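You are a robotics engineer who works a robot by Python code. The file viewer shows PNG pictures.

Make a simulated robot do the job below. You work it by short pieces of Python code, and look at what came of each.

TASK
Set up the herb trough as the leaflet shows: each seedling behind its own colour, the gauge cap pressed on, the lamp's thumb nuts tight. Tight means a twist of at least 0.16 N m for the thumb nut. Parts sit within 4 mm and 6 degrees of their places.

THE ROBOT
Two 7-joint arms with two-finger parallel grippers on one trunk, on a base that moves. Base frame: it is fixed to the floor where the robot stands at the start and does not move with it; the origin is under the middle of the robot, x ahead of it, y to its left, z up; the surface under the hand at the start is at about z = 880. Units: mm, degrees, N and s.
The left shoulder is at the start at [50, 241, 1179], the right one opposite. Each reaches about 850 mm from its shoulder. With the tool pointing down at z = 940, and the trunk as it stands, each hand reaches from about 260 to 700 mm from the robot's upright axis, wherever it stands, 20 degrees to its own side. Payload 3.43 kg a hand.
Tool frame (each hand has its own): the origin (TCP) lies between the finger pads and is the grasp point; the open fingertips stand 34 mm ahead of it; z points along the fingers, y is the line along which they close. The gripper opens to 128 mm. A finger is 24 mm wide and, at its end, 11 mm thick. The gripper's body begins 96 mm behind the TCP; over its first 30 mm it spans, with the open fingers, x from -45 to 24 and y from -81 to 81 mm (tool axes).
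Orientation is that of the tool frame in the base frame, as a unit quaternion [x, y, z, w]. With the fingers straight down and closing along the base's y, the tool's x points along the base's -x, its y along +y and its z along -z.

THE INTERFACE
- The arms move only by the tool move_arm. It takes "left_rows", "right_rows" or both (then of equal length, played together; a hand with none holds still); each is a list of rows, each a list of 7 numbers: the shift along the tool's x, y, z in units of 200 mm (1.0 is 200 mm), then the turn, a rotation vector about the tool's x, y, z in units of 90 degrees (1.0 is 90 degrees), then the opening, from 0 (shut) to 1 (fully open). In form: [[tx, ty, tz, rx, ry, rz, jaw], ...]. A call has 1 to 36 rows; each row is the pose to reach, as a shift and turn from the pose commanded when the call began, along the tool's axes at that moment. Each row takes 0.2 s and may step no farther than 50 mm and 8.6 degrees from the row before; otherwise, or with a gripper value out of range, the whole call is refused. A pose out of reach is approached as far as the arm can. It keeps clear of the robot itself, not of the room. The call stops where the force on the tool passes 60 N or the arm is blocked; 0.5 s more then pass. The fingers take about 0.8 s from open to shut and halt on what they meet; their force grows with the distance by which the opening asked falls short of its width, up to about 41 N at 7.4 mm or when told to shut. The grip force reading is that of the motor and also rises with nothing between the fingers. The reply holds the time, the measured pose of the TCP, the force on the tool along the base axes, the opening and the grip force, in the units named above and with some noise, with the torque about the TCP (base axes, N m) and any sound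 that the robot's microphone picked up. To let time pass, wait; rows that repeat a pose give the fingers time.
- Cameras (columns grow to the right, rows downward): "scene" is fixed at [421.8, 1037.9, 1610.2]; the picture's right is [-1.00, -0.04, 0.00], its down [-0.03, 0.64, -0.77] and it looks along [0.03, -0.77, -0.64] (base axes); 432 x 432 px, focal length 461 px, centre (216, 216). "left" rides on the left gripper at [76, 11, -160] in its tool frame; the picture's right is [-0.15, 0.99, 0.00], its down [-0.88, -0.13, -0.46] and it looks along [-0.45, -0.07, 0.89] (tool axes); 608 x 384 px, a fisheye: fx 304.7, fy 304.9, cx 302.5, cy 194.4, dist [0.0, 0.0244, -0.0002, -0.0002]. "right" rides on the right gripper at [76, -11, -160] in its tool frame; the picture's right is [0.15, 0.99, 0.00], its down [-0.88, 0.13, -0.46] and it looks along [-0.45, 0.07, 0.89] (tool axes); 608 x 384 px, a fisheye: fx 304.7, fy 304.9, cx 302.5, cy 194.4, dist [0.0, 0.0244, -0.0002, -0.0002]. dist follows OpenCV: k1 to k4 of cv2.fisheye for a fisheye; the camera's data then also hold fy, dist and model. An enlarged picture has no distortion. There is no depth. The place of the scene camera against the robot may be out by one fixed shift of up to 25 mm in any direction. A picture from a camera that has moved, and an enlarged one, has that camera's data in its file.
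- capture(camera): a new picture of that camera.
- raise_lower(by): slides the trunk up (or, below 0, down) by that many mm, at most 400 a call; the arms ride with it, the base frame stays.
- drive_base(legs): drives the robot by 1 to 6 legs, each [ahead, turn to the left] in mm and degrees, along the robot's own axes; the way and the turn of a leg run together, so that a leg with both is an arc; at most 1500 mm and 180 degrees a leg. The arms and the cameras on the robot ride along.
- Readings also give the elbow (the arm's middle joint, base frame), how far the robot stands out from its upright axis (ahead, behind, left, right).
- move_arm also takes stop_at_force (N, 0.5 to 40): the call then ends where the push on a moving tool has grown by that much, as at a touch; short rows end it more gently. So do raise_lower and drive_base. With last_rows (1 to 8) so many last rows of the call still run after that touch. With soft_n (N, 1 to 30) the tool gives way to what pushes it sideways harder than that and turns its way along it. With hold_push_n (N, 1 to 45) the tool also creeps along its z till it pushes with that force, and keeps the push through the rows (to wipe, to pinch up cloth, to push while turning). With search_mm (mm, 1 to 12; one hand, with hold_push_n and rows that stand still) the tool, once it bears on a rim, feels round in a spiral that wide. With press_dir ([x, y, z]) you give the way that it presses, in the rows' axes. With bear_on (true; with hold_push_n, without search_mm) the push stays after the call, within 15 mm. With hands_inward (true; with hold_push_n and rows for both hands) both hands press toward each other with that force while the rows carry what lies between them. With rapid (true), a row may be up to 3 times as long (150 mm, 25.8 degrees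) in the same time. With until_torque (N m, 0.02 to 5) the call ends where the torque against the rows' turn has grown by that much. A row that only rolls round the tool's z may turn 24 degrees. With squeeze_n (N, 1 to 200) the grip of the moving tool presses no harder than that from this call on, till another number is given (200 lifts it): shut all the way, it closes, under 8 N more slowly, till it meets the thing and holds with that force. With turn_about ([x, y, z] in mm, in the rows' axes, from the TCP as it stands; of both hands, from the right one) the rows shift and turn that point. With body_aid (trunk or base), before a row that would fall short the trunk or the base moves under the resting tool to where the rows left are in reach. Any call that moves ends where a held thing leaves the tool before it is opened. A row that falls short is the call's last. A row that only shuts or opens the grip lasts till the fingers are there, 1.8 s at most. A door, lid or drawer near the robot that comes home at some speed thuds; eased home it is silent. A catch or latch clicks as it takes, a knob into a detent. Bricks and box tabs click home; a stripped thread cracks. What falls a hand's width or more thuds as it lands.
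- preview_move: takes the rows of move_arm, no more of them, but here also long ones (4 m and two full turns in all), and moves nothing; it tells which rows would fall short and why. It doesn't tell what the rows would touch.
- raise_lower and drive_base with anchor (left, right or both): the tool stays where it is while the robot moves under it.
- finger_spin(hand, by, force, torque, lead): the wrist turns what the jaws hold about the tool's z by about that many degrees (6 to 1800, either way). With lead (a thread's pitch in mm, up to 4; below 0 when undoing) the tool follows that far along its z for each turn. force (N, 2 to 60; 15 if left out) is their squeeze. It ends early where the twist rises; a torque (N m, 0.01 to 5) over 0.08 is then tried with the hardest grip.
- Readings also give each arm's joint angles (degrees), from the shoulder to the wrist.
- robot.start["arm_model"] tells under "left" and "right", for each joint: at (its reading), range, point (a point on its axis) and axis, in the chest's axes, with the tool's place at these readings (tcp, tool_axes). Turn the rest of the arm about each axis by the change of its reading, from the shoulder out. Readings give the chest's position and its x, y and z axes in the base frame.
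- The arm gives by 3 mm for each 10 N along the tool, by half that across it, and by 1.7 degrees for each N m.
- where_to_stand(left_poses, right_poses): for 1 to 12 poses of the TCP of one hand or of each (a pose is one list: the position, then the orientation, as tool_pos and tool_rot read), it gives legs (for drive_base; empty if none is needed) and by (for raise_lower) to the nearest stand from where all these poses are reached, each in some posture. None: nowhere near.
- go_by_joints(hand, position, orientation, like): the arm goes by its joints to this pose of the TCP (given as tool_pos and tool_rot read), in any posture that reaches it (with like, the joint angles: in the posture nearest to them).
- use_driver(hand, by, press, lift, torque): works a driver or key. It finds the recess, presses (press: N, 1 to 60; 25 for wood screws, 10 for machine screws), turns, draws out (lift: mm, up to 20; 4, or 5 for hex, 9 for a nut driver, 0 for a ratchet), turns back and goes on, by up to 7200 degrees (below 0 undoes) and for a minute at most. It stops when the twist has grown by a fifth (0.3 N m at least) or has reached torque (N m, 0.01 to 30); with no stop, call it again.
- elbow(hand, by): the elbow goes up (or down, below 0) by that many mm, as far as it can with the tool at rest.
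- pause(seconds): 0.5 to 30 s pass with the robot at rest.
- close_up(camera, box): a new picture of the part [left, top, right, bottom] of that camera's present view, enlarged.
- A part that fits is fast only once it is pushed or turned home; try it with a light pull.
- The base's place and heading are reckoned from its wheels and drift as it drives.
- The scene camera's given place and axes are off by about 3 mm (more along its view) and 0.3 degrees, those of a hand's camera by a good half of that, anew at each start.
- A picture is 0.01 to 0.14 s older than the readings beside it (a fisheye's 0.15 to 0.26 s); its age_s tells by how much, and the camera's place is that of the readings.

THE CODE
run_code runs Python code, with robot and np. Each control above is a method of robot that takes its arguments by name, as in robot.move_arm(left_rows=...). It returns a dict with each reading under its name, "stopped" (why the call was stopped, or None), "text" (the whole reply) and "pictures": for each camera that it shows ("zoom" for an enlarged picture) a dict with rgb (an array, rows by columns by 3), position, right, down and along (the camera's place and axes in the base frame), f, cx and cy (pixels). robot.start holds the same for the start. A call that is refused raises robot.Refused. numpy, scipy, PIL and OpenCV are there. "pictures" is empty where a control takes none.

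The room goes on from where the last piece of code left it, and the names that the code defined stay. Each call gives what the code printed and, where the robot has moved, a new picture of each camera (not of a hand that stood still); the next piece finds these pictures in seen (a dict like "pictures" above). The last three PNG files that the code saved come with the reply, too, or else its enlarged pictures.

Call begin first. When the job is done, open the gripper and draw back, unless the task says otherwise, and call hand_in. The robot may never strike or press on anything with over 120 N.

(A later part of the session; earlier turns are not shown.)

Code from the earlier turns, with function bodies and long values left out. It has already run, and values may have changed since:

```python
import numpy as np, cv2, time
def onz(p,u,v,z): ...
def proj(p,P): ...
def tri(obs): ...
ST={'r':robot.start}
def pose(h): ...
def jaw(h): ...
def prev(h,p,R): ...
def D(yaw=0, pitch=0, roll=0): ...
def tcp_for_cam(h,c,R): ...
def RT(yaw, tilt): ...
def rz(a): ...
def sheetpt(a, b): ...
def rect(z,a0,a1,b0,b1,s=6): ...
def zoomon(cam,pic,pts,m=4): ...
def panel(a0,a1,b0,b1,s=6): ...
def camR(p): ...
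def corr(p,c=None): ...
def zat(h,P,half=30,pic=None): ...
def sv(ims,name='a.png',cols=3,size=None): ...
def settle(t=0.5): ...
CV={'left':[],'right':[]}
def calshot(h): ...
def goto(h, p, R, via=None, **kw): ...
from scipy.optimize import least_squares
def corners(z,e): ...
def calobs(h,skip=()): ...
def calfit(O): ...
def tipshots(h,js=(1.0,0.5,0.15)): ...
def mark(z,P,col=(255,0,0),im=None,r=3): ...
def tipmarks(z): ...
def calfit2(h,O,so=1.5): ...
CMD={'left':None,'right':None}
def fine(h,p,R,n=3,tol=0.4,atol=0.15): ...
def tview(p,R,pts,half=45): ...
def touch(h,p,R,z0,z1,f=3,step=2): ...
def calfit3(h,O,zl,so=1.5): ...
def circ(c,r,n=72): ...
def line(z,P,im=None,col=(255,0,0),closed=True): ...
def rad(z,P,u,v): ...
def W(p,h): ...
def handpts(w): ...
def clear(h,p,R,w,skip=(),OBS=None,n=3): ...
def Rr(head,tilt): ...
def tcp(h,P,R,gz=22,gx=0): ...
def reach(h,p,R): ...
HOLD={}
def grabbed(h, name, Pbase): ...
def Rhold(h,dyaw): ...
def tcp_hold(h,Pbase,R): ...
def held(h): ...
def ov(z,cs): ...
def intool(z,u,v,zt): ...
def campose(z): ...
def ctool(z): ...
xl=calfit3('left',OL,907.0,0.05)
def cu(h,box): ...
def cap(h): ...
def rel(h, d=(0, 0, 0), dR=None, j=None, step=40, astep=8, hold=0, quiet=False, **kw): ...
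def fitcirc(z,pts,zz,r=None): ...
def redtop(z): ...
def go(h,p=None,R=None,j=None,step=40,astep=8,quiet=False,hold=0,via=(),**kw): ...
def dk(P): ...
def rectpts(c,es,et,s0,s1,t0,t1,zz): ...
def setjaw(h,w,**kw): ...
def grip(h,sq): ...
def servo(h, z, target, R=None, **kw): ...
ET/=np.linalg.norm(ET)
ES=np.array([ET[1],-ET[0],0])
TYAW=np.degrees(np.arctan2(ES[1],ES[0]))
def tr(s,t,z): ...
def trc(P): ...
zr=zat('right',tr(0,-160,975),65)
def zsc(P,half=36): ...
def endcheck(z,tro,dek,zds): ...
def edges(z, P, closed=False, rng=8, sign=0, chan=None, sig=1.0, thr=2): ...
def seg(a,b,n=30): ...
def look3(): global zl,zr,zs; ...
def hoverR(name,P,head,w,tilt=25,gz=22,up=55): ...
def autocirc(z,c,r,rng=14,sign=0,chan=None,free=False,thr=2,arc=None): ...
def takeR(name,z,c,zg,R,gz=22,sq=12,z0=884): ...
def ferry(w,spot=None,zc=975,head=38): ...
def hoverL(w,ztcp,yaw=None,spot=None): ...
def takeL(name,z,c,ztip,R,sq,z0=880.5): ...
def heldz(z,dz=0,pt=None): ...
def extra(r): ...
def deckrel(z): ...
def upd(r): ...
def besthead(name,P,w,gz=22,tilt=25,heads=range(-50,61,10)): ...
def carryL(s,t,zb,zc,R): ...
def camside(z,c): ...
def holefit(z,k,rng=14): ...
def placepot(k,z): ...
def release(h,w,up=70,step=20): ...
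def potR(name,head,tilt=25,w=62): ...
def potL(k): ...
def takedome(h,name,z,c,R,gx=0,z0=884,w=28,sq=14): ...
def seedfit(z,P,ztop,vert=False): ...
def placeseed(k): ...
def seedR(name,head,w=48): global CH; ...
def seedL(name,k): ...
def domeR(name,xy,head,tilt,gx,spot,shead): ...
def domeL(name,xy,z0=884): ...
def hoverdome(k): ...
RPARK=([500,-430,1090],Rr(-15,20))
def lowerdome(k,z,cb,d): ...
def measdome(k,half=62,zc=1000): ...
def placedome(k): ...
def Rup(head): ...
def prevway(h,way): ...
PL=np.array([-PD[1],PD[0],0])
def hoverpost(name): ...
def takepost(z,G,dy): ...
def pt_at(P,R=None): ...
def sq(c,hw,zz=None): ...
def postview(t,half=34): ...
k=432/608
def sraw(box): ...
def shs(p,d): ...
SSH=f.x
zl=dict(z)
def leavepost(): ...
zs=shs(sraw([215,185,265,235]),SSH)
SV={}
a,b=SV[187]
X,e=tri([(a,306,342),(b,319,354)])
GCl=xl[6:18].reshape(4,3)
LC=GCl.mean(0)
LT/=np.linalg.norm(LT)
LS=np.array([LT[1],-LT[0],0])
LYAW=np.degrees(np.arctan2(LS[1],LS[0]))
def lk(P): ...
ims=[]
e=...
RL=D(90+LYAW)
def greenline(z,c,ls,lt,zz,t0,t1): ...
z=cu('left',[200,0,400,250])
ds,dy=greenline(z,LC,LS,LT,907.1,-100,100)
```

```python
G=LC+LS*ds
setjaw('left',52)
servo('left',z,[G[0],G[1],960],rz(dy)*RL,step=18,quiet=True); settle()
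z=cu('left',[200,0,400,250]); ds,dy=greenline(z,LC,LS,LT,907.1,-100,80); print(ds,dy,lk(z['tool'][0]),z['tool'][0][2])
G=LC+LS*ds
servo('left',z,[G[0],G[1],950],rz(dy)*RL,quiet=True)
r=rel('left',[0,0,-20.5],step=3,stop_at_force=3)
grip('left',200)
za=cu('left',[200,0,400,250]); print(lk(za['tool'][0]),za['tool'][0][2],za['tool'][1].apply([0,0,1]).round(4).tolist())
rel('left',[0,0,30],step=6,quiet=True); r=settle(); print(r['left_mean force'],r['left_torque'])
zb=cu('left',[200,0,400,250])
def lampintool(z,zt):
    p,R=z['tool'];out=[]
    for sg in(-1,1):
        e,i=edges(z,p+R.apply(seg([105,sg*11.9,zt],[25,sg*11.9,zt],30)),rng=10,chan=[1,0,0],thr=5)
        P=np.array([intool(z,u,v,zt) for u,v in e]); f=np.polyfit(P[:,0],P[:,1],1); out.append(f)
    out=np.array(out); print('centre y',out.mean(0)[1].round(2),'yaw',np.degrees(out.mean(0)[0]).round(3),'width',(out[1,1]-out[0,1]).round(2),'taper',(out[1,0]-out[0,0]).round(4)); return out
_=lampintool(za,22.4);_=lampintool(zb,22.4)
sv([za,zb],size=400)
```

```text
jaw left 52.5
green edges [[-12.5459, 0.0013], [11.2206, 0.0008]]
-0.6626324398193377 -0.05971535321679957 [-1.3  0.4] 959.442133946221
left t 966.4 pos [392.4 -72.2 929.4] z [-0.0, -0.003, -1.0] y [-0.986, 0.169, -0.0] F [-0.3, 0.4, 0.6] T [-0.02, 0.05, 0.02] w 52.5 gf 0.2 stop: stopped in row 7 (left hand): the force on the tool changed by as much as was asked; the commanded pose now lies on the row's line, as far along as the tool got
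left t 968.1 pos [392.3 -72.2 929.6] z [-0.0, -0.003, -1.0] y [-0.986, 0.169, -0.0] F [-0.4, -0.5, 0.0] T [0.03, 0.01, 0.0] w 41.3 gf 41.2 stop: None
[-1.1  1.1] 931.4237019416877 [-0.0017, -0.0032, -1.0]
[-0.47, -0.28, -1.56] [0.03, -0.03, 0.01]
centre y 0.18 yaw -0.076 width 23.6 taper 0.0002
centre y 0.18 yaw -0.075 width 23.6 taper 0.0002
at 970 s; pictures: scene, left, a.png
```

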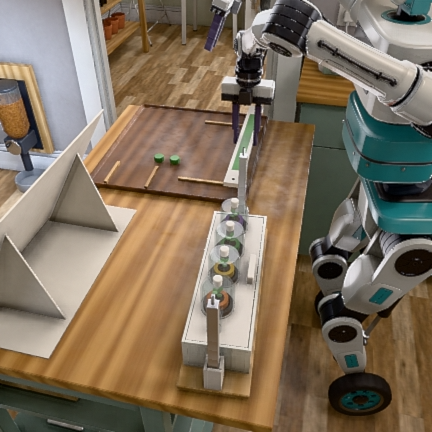

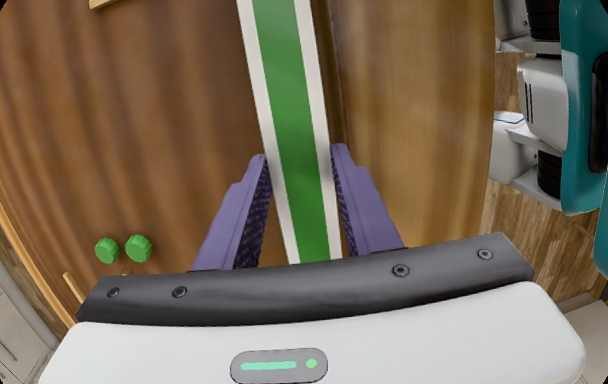

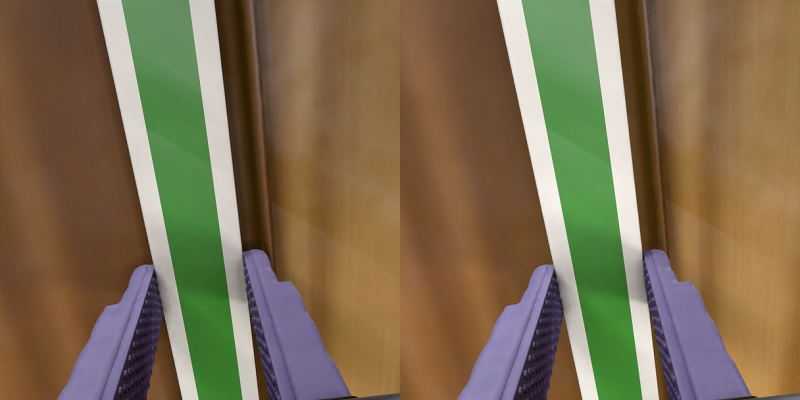

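```python
RLg=za['tool'][1]; RLp=rz(TYAW-LYAW)*RLg
HOLD['left']=dict(name='lamp',pt=np.array([0.7,0.18,23.6]),R=RLg)
h=pose('left')[0]
go('left',[h[0],h[1],1180],RLg,step=25,quiet=True)
r=go('left',tr(50,0,1180),RLp,step=30); print(r['left_joint angles'],r['chest position'])
R2=Rr(70,30);p2=tr(0,-262,1165); 
go('right',[480,-200,1150],Rr(20,28),j=1.0,squeeze_n=200,quiet=True); print(reach('right',p2,R2))
r=go('right',p2,R2,step=30); settle()
zr0=zat('right',tr(0,-188,1108),30)
zs0=shs(sraw([195,280,235,320]),SSH)
sv([zr0,cv2.resize(zs0['rgb'],(608,608),interpolation=cv2.INTER_CUBIC)])
```

```text
left t 976.3 pos [ 479.5  432.9 1180.4] z [-0.007, -0.001, -1.0] y [-0.992, 0.126, 0.007] F [-0.2, 0.5, -1.5] T [-0.01, -0.04, -0.02] w 41.3 gf 41.1 stop: None
[133.4, 54.1, -117.5, 71.0, -69.8, 106.7, -83.4] [1.0, -0.5, 1197.9]
ok
right t 981.2 pos [ 394.1  179.8 1163.7] z [0.17, 0.466, -0.869] y [0.939, -0.343, -0.0] F [0.0, 0.1, -0.5] T [-0.04, 0.0, 0.02] w 127.7 gf 0.1 stop: None
at 982 s; pictures: scene, right, left, a.png
```

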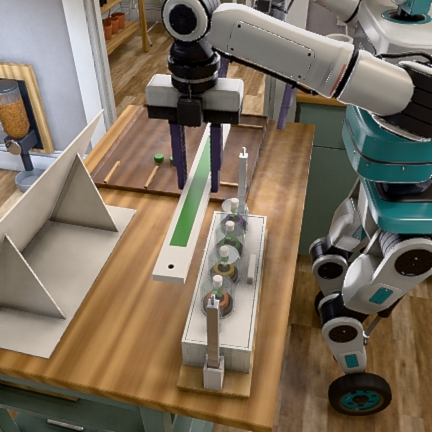

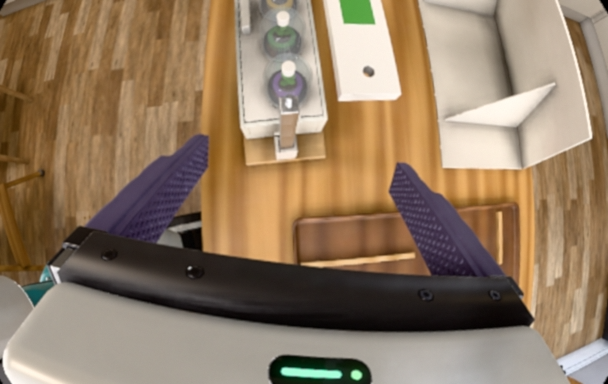

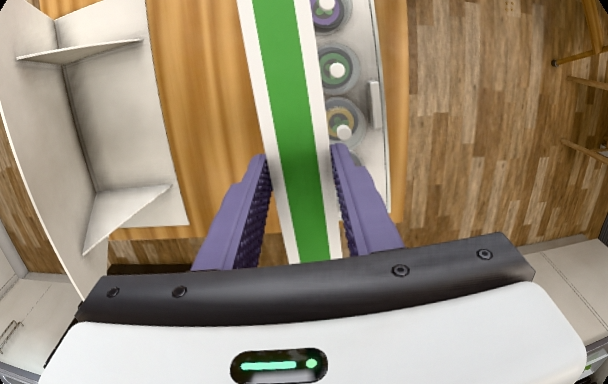

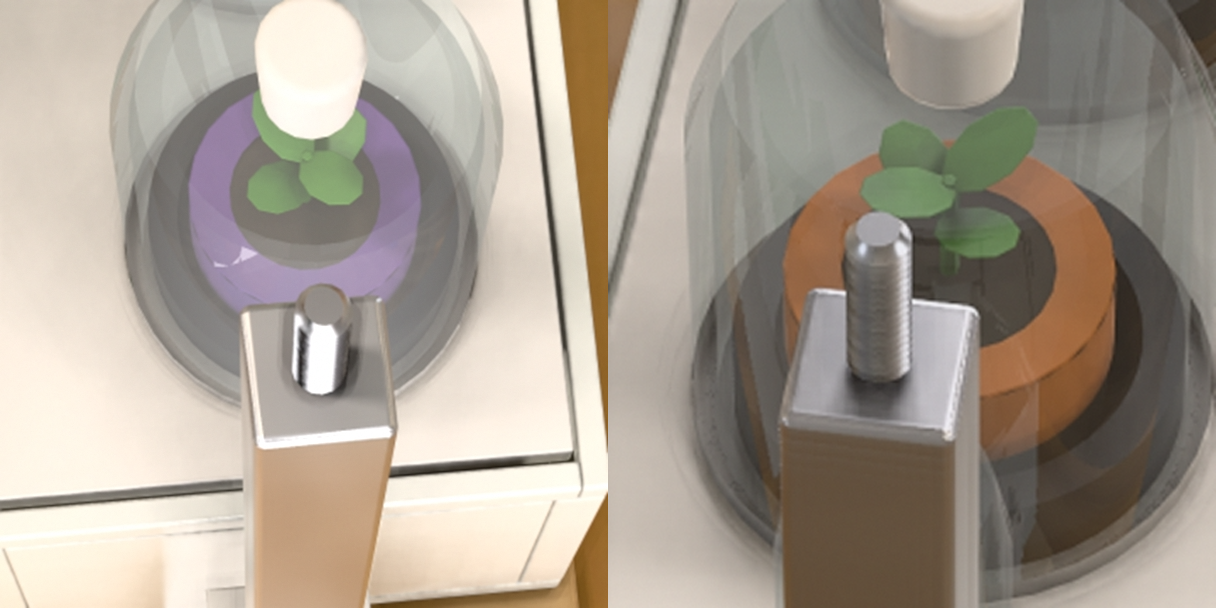

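```python
SN=onz(zr0,324,303,1113); SF=onz(zs0,270*k,230*k,1113); print(trc(SN),trc(SF))
RLq=rz(0.25)*RLp
go('left',tr(0,0,1180),RLq,step=15,quiet=True)
r=go('left',tr(0,0,1155),RLq,step=4,stop_at_force=2.5); settle()
def lampview():
    global zr,zs,zl
    zl=cu('left',[200,0,400,250]); zt=zl['tool'][0][2]-23.6; print('lamp top',zt,pose('left')[0][2]-23.6,trc(zl['tool'][0]),zl['tool'][1].apply([0,0,1]).round(4).tolist())
    zr=zat('right',tr(0,-188,zt-8),32); zs=shs(sraw([190,268,240,318]),SSH)
    sv([zr,cv2.resize(zs['rgb'],(608,608),interpolation=cv2.INTER_CUBIC)])
lampview()
```

```text
[   1.6 -188.6 1113. ] [   0.3  191.6 1113. ]
left t 984.7 pos [ 427.3  438.  1153.8] z [0.0, 0.0, -1.0] y [-0.993, 0.119, 0.0] F [0.0, -0.9, -2.5] T [0.0, 0.03, 0.01] w 41.3 gf 41.3 stop: None
lamp top 1131.5167860633553 1130.4 [   1.    -1.5 1155.1] [-0.0014, -0.0007, -1.0]
at 985 s; pictures: scene, left, a.png
```

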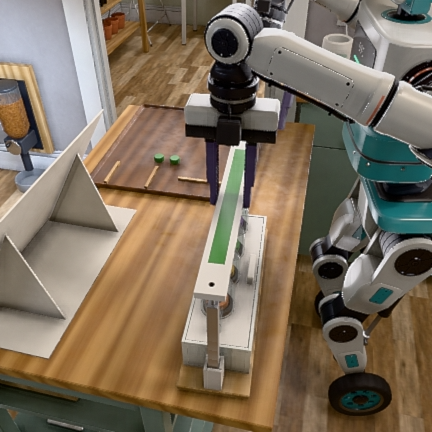

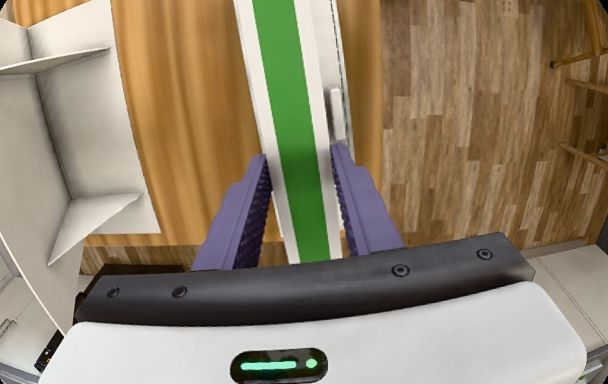

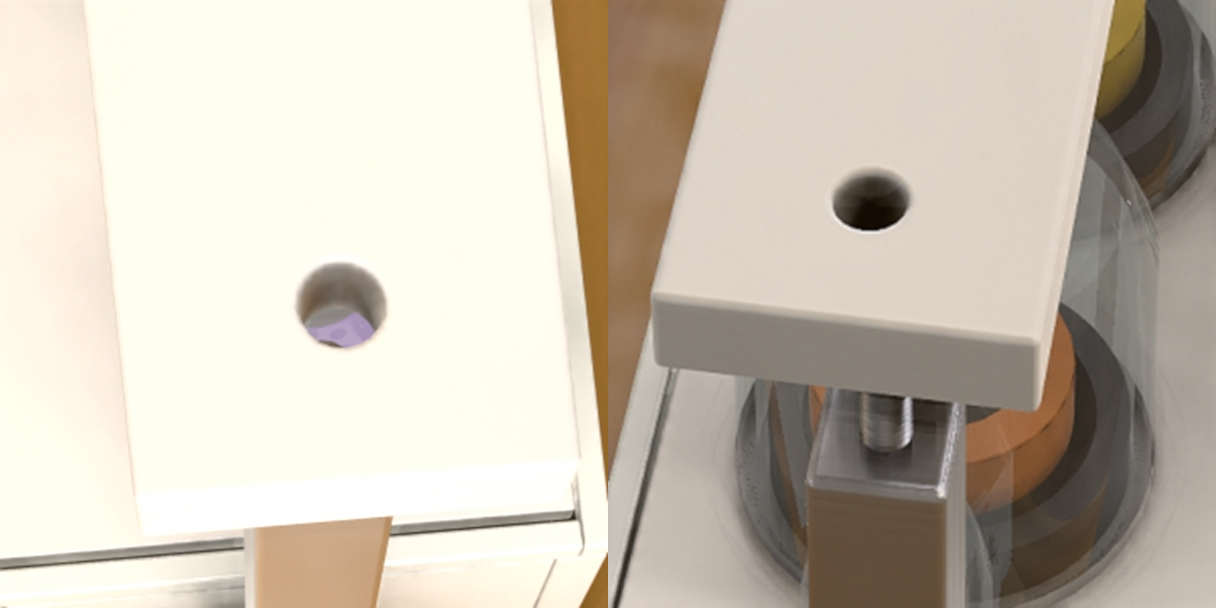

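```python
for zt in(1129,1131,1133):
    print(zt,'near',(trc(onz(zr,341,305,zt))-trc(SN))[:2],'far',(trc(onz(zs,265*k,199*k,zt))-trc(SF))[:2],'near width',np.linalg.norm(onz(zr,137,494,zt)-onz(zr,577,457,zt)).round(2))
A_=onz(zs,45*k,295*k,1131); 
for dz in(10,12,14): print(dz,trc(onz(zs,48*k,363*k,1131-dz))-trc(A_))
```

```text
1129 near [ 0.8 -0.8] far [ 1.9 -4.4] near width 40.89
1131 near [ 0.7 -1.6] far [ 1.6 -2.6] near width 40.49
1133 near [ 0.5 -2.4] far [ 1.3 -0.9] near width 40.1
10 [ -0.2   0.8 -10. ]
12 [  0.2  -0.9 -12. ]
14 [  0.6  -2.5 -14. ]
at 985 s; pictures: none, as the robot has not moved
```

```python
rel('left',ES*(-1.2)+ET*2.2,dR=rz(0.14),hold=1,quiet=True)
r=rel('left',[0,0,-31],step=1.2,stop_at_force=3.5); r=settle(); print(r['left_mean force'],r['left_torque'])
lampview()
```

```text
left t 991.0 pos [ 426.3  439.2 1129.3] z [-0.0, -0.003, -1.0] y [-0.993, 0.119, -0.0] F [0.3, -0.7, 0.0] T [-0.12, 0.0, 0.02] w 41.3 gf 41.3 stop: stopped in row 24 (left hand): the force on the tool changed by as much as was asked; the commanded pose now lies on the row's line, as far along as the tool got
[0.06, 0.39, -0.01] [-0.11, 0.01, -0.01]
lamp top 1106.7012979815208 1105.7 [  -0.6    1.7 1130.3] [-0.0012, -0.0037, -1.0]
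at 992 s; pictures: scene, left, a.png
```

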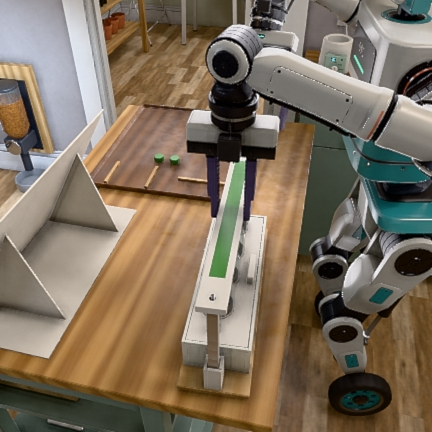

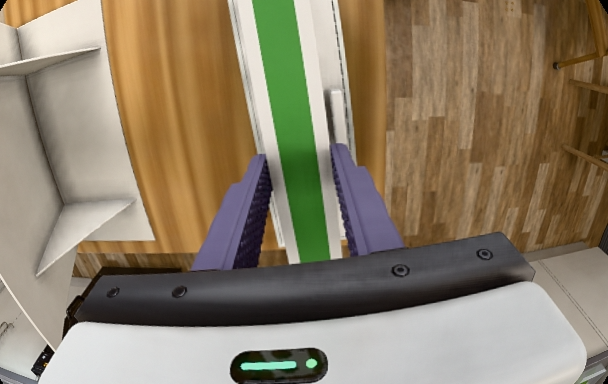

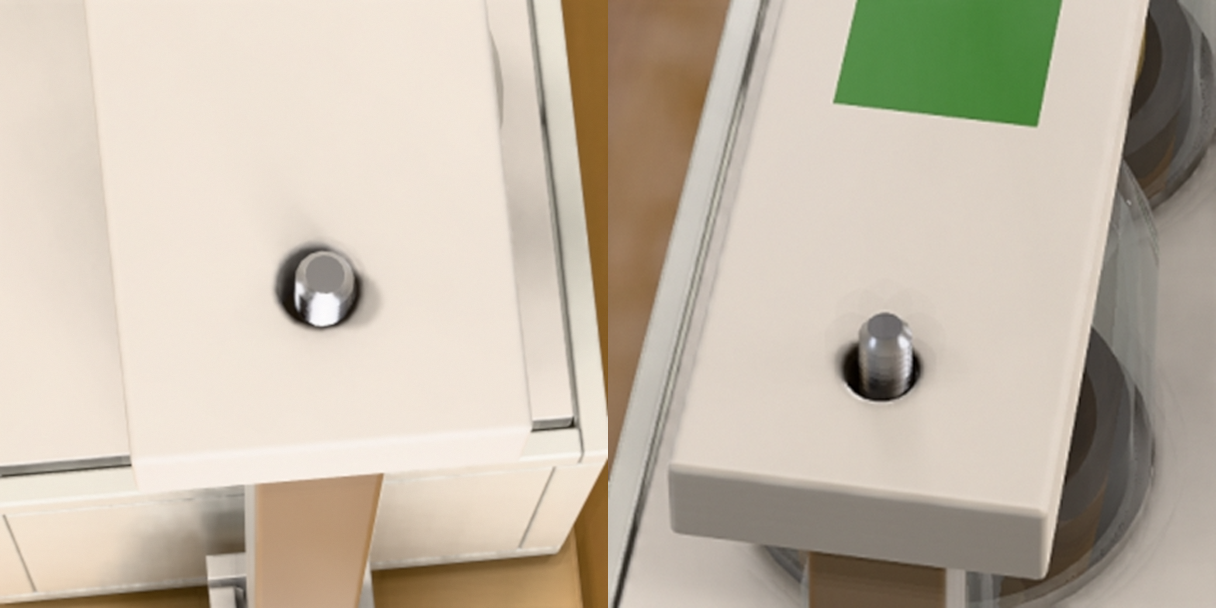

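```python
release('left',56,80)
go('left',tr(0,60,1220),D(90+TYAW),quiet=True)
go('right',[480,-60,1160],Rr(25,28),quiet=True)
go('right',[530,-60,985],Rr(15,45),quiet=True); settle()
zp=zat('right',[610,-31,892],52)
go('right',[590,-38,990],Rr(15,25),j=80/128); settle()
zt=zat('right',[610,-31,892],52)
sv([zp,zt])
```

```text
right t 999.7 pos [590.  -39.  989.7] z [0.407, 0.109, -0.907] y [0.26, -0.966, 0.001] F [0.0, -0.1, 0.3] T [0.01, 0.02, 0.0] w 79.8 gf 0.1 stop: None
at 1000 s; pictures: scene, right, left, a.png
```

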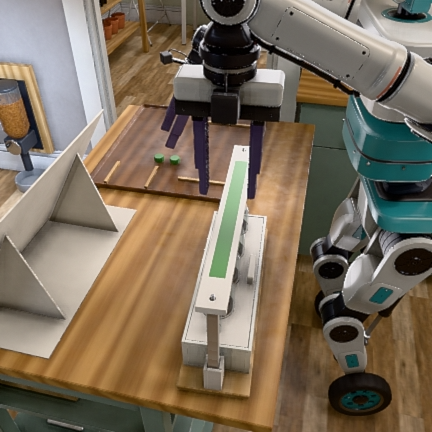

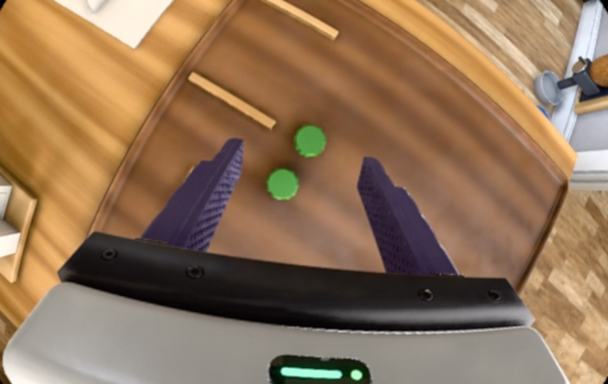

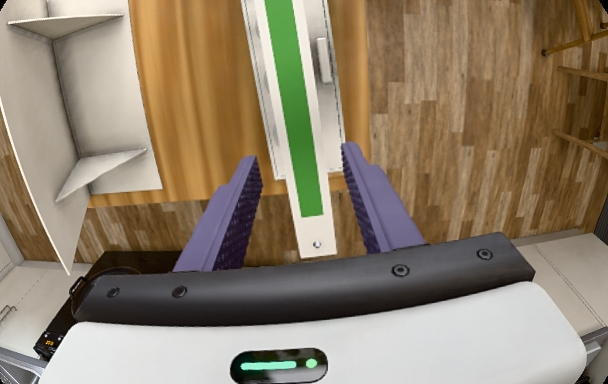

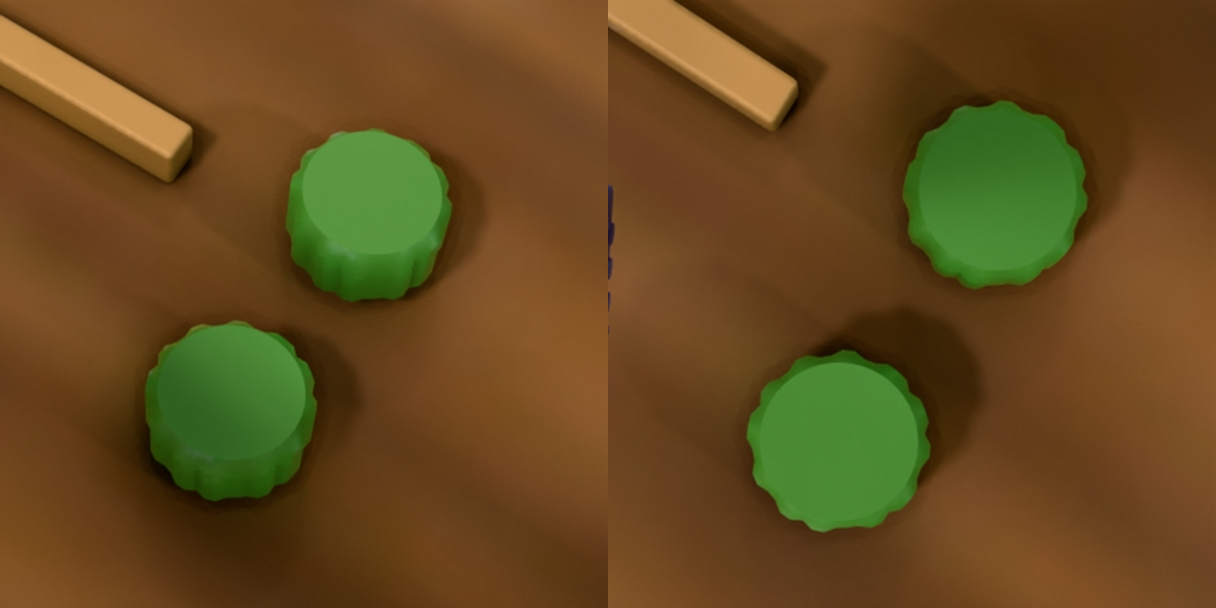

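```python
N1,e=tri([(zp,231,392),(zt,231,441)]);N2,e2=tri([(zp,373,192),(zt,389,189)]);print(N1,e,N2,e2)
print('top r',rad(zt,N1,151,441),'outer',rad(zt,N1-[0,0,2],139,437),rad(zt,N1-[0,0,2],323,446))
print('bottom',fitcirc(zp,[(150,450),(181,487),(217,500),(262,497),(298,474)],884)[:2])
for zz in(896,898,900): print(zz,onz(zp,231,392,zz))
print(ST['r']['left_elbow'],ST['r']['trunk travel left (down, up)'])
```

```text
[586.3 -27.  904.3] [0.9 0.9] [630.3 -34.6 904.6] [0.8 0.8]
top r 11.021529662150334 outer 12.918587223676488 14.84808399786694
bottom (array([590.3, -25.1, 884. ]), np.float64(15.008631568289326))
896 [589.9 -24.8 896. ]
898 [588.9 -25.2 898. ]
900 [588.  -25.5 900. ]
[160.8, 502.1, 1328.6] [-370.0, 31.0]
at 1000 s; pictures: none, as the robot has not moved
```

```python
b1=onz(zt,188,80,891);b2=onz(zt,165,130,891);be=(b1+b2)/2;print(be)
OB={'batten':[(be[0]+PL[0]*d,be[1]+PL[1]*d,4.5,892) for d in range(3,90,4)],'nut1':[(586.5,-27,14.5,901)],'nut2':[(630.5,-34.6,14.5,901)]}
def greenblob(z,P,zz):
    im=z['rgb'].astype(float); m=((im[...,1]-im[...,0])>12).astype(np.uint8)
    n,lab,st,ce=cv2.connectedComponentsWithStats(m); uv=proj(z,P)[0]
    kk=1+np.argmin([np.linalg.norm(ce[i]-uv)+(1e4 if st[i,4]<3000 else 0) for i in range(1,n)])
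    return onz(z,ce[kk][0]+.5,ce[kk][1]+.5,zz),lab==kk
def nutR(name,head,tilt,spot,shead):
    P=np.r_[OB[name][0][:2],893]; R=Rr(head,tilt)
    low=(R.apply([[-12,0,4],[12,0,4]])[:,2]).min(); zg=886.8-low
    p=tcp('right',[P[0],P[1],zg],R,30); print(clear('right',p,R,40,(name,)),reach('right',p,R))
    assert clear('right',p,R,40,(name,))[0][0][0]>3
    go('right',p+[0,0,60],R,j=40/128,quiet=True,squeeze_n=200); setjaw('right',40); settle()
    z=zat('right',P,30); c,m=greenblob(z,P,892); print(c); assert np.linalg.norm(c[:2]-P[:2])<6
    takeR(name,z,c,zg,R,gz=30,sq=15)
    ferry(42,spot=np.array(spot),zc=925,head=shead)
nutR('nut1',15,12,[470,-30,884.],20)
nutR('nut2',65,16,[490,-85,884.],40)
go('right',*RPARK)
```

```text
[631.8  -0.  891. ]
([(13.5, 'nut2'), (35.0, 'batten')], 'lowest', np.float64(886.8)) ok
jaw right 39.7
[585.8 -25.6 892. ]
right t 1007.0 pos [578.6 -30.5 922. ] z [0.202, 0.053, -0.978] y [0.259, -0.966, 0.001] F [-0.1, -0.1, -0.4] T [0.0, -0.02, 0.04] w 27.3 gf 12.1 stop: None
right t 1009.0 pos [462.5 -31.1 961.9] z [0.199, 0.075, -0.977] y [0.337, -0.941, -0.003] F [0.3, -0.3, 1.1] T [0.0, -0.02, 0.03] w 27.3 gf 12.0 stop: None
set down [469.3 -28.9 883.7] stopped in row 8 (right hand):
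jaw right 42.1
([(18.4, 'batten')], 'lowest', np.float64(886.8)) ok
jaw right 39.7
[630.1 -35.1 892. ]
right t 1023.8 pos [624.7 -44.  924.6] z [0.115, 0.247, -0.962] y [0.907, -0.421, 0.0] F [1.0, 0.7, -0.1] T [0.03, 0.01, -0.02] w 26.9 gf 12.0 stop: None
right t 1026.0 pos [485.8 -92.6 964.2] z [0.21, 0.18, -0.961] y [0.647, -0.763, -0.002] F [0.3, -0.8, -0.1] T [0.01, 0.01, 0.0] w 26.9 gf 12.1 stop: None
set down [489.6 -84.5 884.4] stopped in row 7 (right hand):
jaw right 41.6
right t 1034.3 pos [ 496.1 -430.6 1088.9] z [0.332, -0.09, -0.939] y [-0.26, -0.966, 0.0] F [-0.1, -1.3, 0.2] T [-0.04, 0.0, 0.0] w 41.6 gf 0.2 stop: None
at 1034 s; pictures: scene, right, 1332_zoom.png, 1350_zoom.png
```

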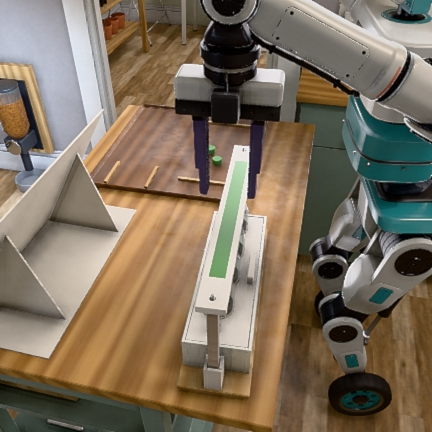

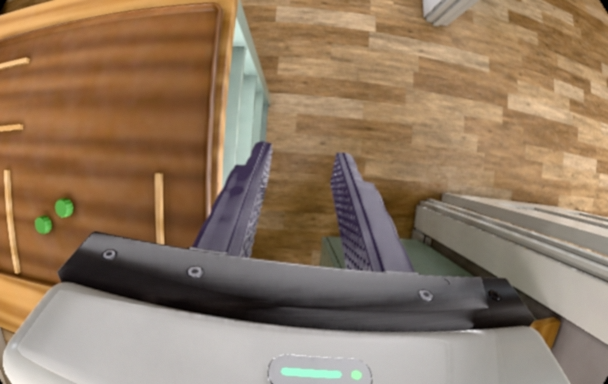

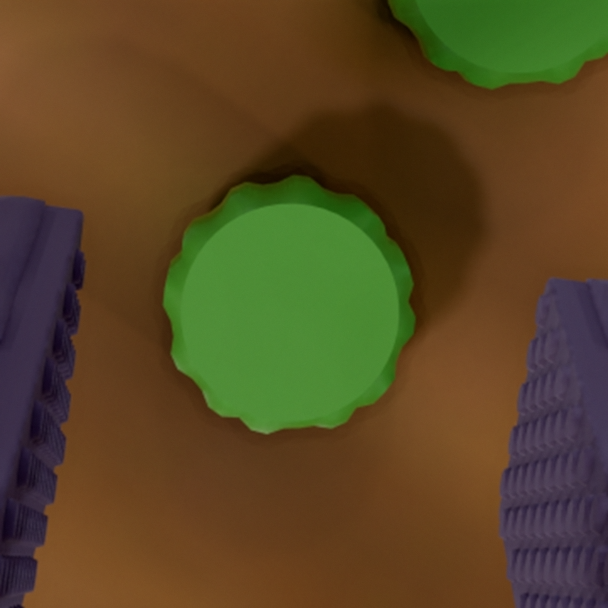

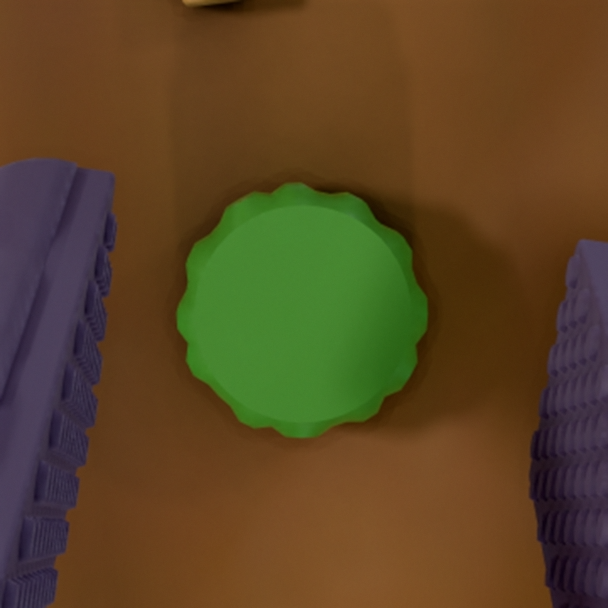

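```python
r=upd(robot.raise_lower(by=29)); CMD['left']=None;CMD['right']=None; print(r['trunk travel left (down, up)'])
def armclear():
    r=ST['r'];p,R=pose('left');e=np.array(r['left_elbow']);w=p-R.apply([0,0,236]);s=np.array(r['chest position'])+[50,241,0]
    A=np.vstack([seg(s,e,30),seg(e,w,30)]);B=seg(tr(0,-204,1108),tr(0,204,1108),60)
    d=np.linalg.norm(A[:,None]-B[None],axis=2).min(); print('arm axis to lamp',d.round(),'elbow',e); return d
R=D(90+TYAW)
go('left',[469,-29,1200],R,j=42/128,quiet=True); armclear()
go('left',[469,-29,1060],R,step=25,quiet=True); assert armclear()>120
go('left',[469,-29,965],R,step=20,hold=1); armclear(); setjaw('left',42); settle()
z=zat('left',[469.3,-29,893],26); u=camside(z,np.array([469.3,-29,0]))
c,r_=autocirc(z,[469.3,-29,899],12,rng=22,free=True,chan=[0,1,0])
sv([z,ov(z,[(c,r_,(255,0,0)),([c[0],c[1],884],14),([c[0],c[1],897],14)])])
```

```text
[-396.0, 5.0]
arm axis to lamp 301.0 elbow [ 299.9  214.3 1404.6]
arm axis to lamp 249.0 elbow [ 327.7  228.7 1358.7]
left t 1041.7 pos [469.3 -30.7 965.9] z [0.001, -0.001, -1.0] y [-0.993, 0.12, -0.001] F [0.4, -0.2, 0.9] T [-0.01, 0.0, -0.03] w 42.3 gf 0.1 stop: None
arm axis to lamp 198.0 elbow [ 346.2  218.7 1316.5]
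jaw left 42.3
circle [470.3, -26.51, 899.0] r 12.64 inliers 43 / 64
at 1043 s; pictures: scene, right, left, a.png
```

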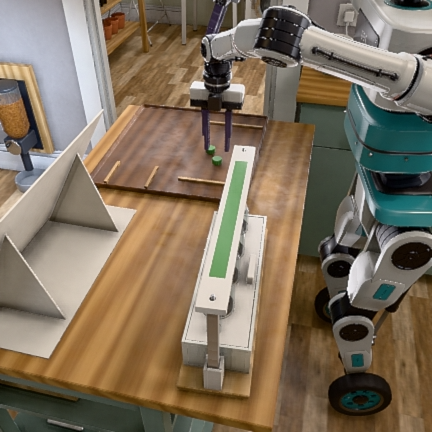

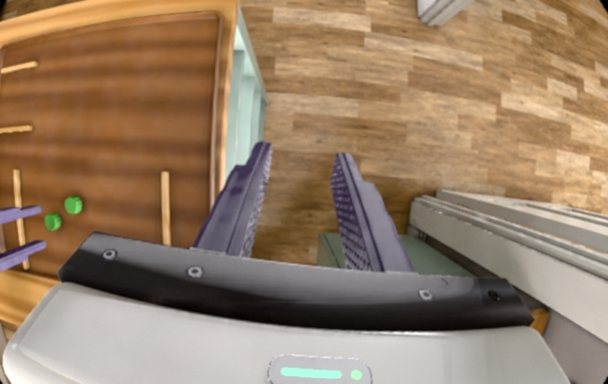

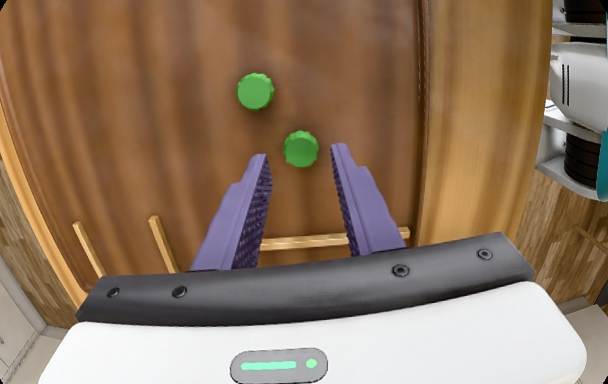

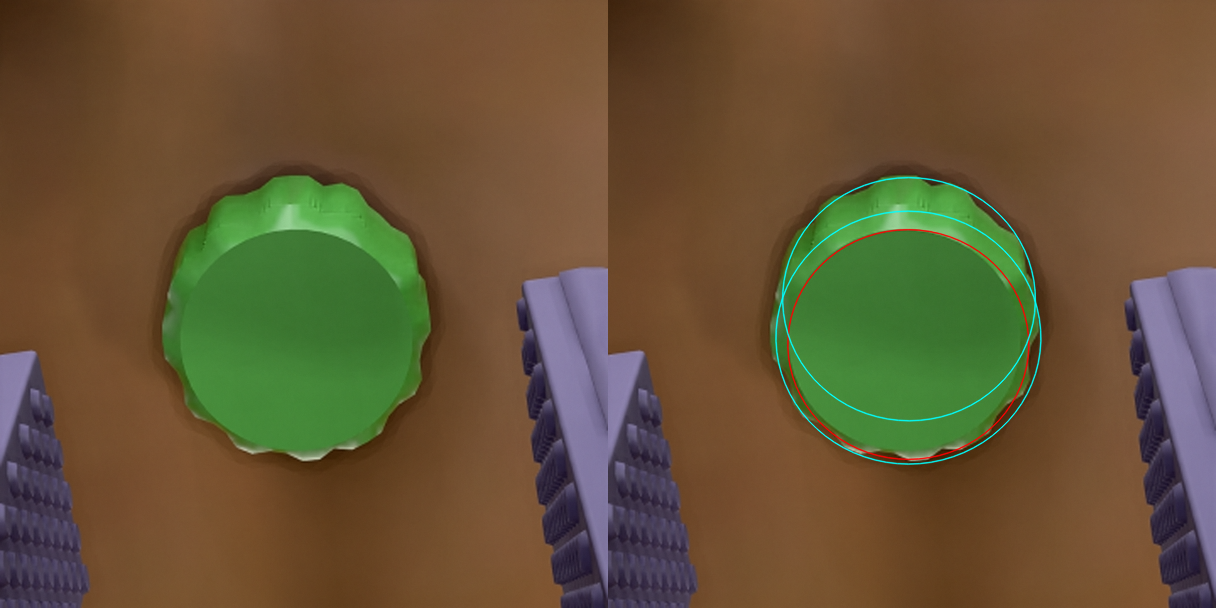

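```python
for zz in(897,899,901):
    f=fitcirc(z,[(181,341),(297,229),(413,341),(297,452)],zz); print(zz,f[:2],'near lobe',np.linalg.norm((onz(z,296,175,884.5)-f[0])[:2]).round(2),'side lobes',np.linalg.norm((onz(z,162,333,zz-2)-f[0])[:2]).round(2),np.linalg.norm((onz(z,431,322,zz-2)-f[0])[:2]).round(2))
c=fitcirc(z,[(181,341),(297,229),(413,341),(297,452)],898.5)[0]
def nuttop(z,P,zz):
    im=z['rgb'].astype(float); m=((im[...,1]-im[...,0])>12).astype(np.uint8)
    return autocirc(z,np.r_[P[:2],zz],12.2,rng=10,chan=[0,1,0],thr=0.7)[0]
def nutgrip(z,c):
    R=D(90+TYAW)
    servo('left',z,[c[0],c[1],932],R,step=12,quiet=True); settle()
    z2=zat('left',c,26); c2=nuttop(z2,c,898.5); p=z2['tool'][0]; print('offset',c2-p)
    rel('left',[c2[0]-p[0],c2[1]-p[1],0],hold=1,quiet=True)
    r=rel('left',[0,0,-16],step=1.5,stop_at_force=2.5,quiet=True); print('floor',pose('left')[0][2]-34,bool(r['stopped'])); assert r['stopped']
    rel('left',[0,0,2.5],quiet=True)
    grip('left',20)
    HOLD['left']=dict(name='nut',pt=np.array([0,0,36.5]),R=R)
    z3=zat('left',c,26); p,R3=z3['tool']; top=p+R3.apply([0,0,22.0]); c3=nuttop(z3,top,top[2]); print('in tool',R3.inv().apply(c3-p).round(2).tolist(),'tool z',R3.apply([0,0,1]).round(4).tolist())
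    sv([ov(z2,[(c2,12.2,(255,0,0))]),z3,ov(z3,[(c3,12.2,(255,0,0)),(heldz(z3),14)])])
    return z3
z3=nutgrip(z,c)
```

```text
897 (array([470.7, -26.4, 897. ]), np.float64(12.31186376329176)) near lobe 14.66 side lobes 14.39 14.32
899 (array([470.5, -27. , 899. ]), np.float64(12.204220416671872)) near lobe 13.96 side lobes 14.27 14.2
901 (array([470.3, -27.7, 901. ]), np.float64(12.09657707005487)) near lobe 13.27 side lobes 14.14 14.07
circle [471.7, -27.48, 898.5] r 12.2 inliers 59 / 72
offset [ -0.2   0.4 -33.9]
floor 884.6 True
left t 1049.4 pos [470.5 -27.  919.9] z [0.001, -0.001, -1.0] y [-0.993, 0.12, -0.001] F [0.0, -0.3, -1.3] T [0.0, 0.0, 0.0] w 27.3 gf 18.0 stop: None
circle [470.3, -26.47, 900.25] r 12.2 inliers 65 / 72
in tool [0.82, -0.26, 22.0] tool z [0.0017, 0.0003, -1.0]
at 1049 s; pictures: scene, left, a.png
```

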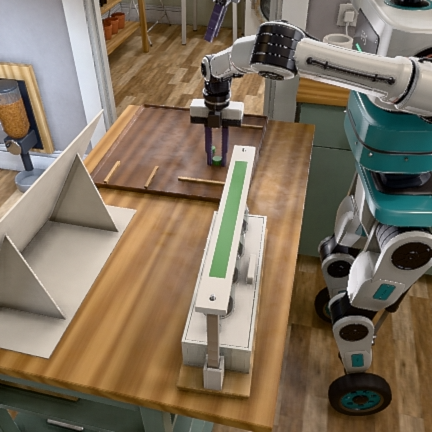

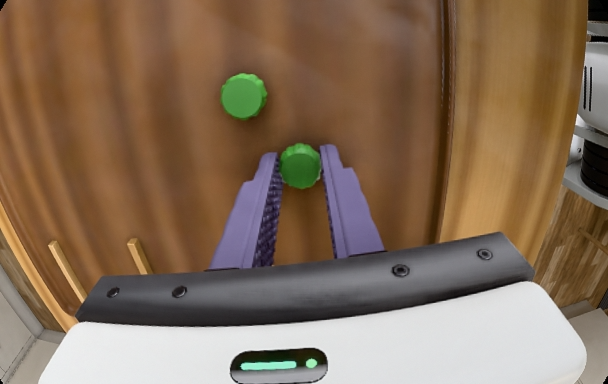

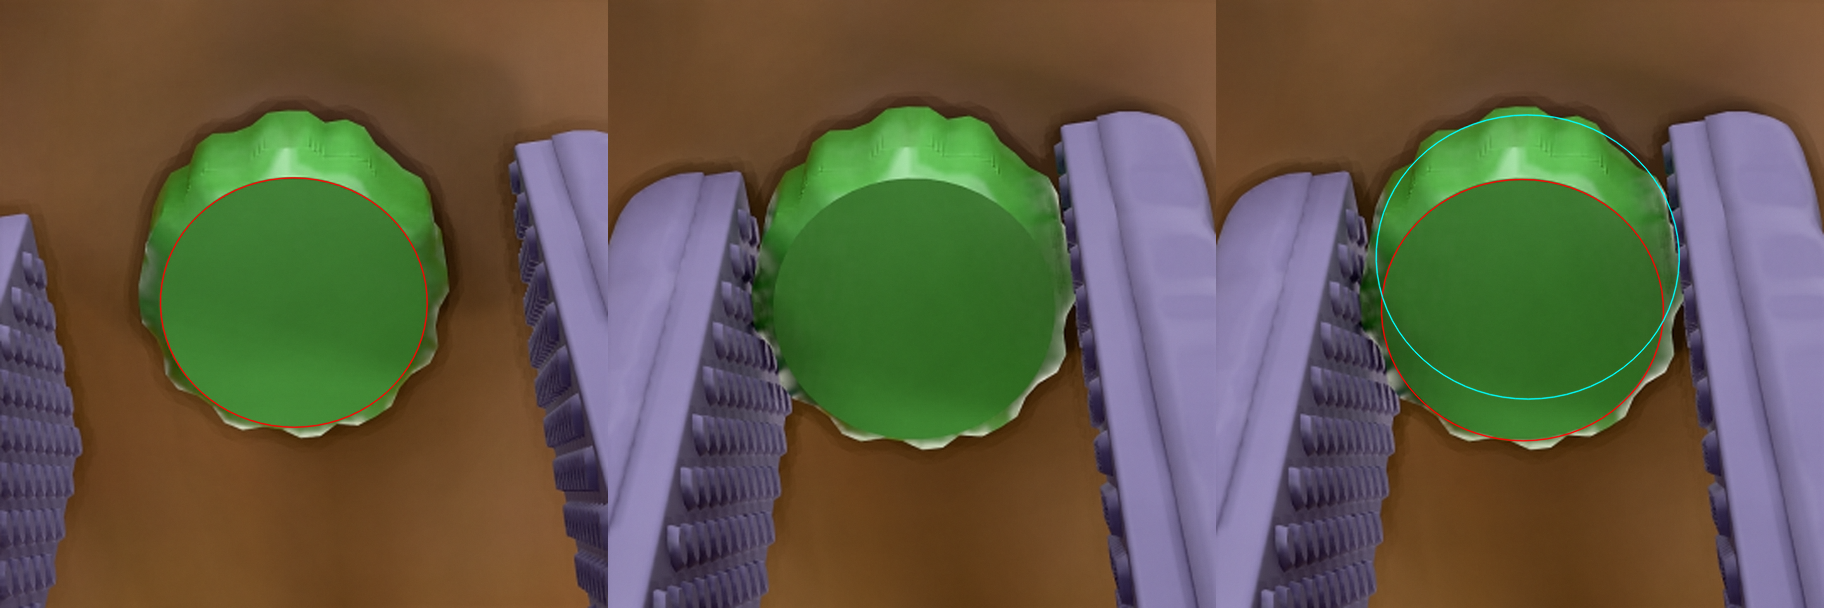

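```python
HOLD['left']['pt']=np.array([0.8,-0.25,36.5])
def allow(): return [l for l in ST['r']['text'].split('\n') if 'left joints allow' in l], ST['r']['left_joint angles']
def nutcarry(t,yaw):
    h=pose('left')[0]; R=D(90+TYAW)
    go('left',[h[0],h[1],1200],R,step=30,quiet=True)
    go('left',tr(0,t*0.6,1200),R,step=35,quiet=True); print(allow())
    y=90+TYAW
    while y<yaw-1:
        y=min(yaw,y+130); go('left',tr(0,t*0.6,1200),D(y),quiet=True)
    go('left',tr(0,t,1200),D(yaw),step=20,hold=1); settle(); print(allow())
    z=zat('left',tr(0,t,1125),30); print(trc(heldz(z)))
    sv([z,mark(z,[tr(0,t,1113),tr(0,t,1106)])]); return z
z=nutcarry(187,330)
```

```text
(["left joints allow a turn about the tool's z of: [70.0, -270.0]"], [134.9, 63.9, -117.5, 63.0, -79.5, 110.8, -100.6])
left t 1064.2 pos [ 449.4  624.2 1199.9] z [0.001, 0.002, -1.0] y [0.504, 0.864, 0.002] F [-1.0, 0.1, -0.4] T [-0.03, -0.03, -0.02] w 27.3 gf 18.3 stop: None
([], [132.8, 54.9, -130.4, 35.8, -73.6, 106.5, 124.5])
[   0.4  188.4 1163.6]
at 1065 s; pictures: scene, left, a.png
```

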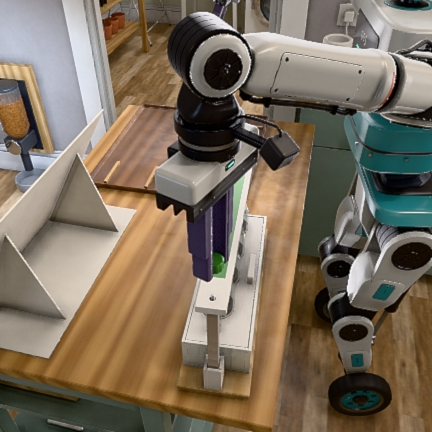

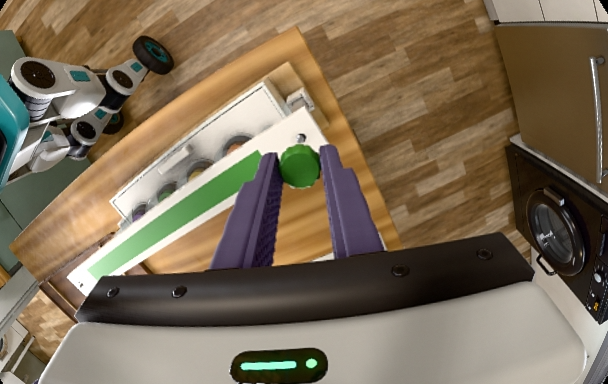

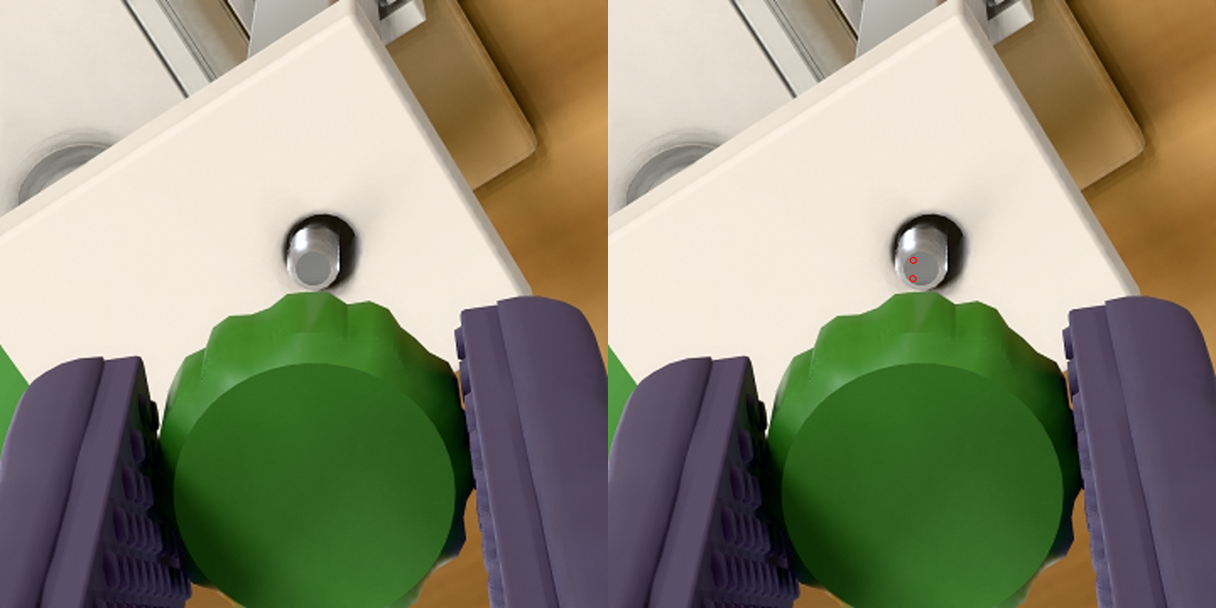

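```python
def nutdown(z,u,v):
    X=onz(z,u,v,1113); b=heldz(z); d=X-b; print('stud',trc(X),'shift',d); assert np.linalg.norm(d[:2])<4
    rel('left',[d[0],d[1],0],hold=1,quiet=True)
    rel('left',[0,0,d[2]+5],step=8,hold=1,quiet=True)
    r=rel('left',[0,0,-13],step=0.8,stop_at_force=2.5); r=settle(); print('nut bottom',trc(held('left')),r['left_mean force'])
    z2=zat('left',held('left'),34); return z2
z2=nutdown(z,314,268)
zs=shs(sraw([190,272,236,318]),SSH)
sv([z2,cv2.resize(zs['rgb'],(608,608),interpolation=cv2.INTER_CUBIC)])
```

```text
stud [  -0.5  188.5 1113. ] shift [ -0.9   0.2 -50.6]
left t 1069.7 pos [ 448.   624.5 1148.3] z [0.002, 0.001, -1.0] y [0.504, 0.864, 0.002] F [1.0, -0.1, -0.1] T [0.01, -0.03, -0.03] w 27.3 gf 18.4 stop: stopped in row 12 (left hand): the force on the tool changed by as much as was asked; the commanded pose now lies on the row's line, as far along as the tool got
nut bottom [  -2.   187.3 1111.8] [0.08, 0.12, 0.09]
at 1070 s; pictures: scene, left, a.png
```

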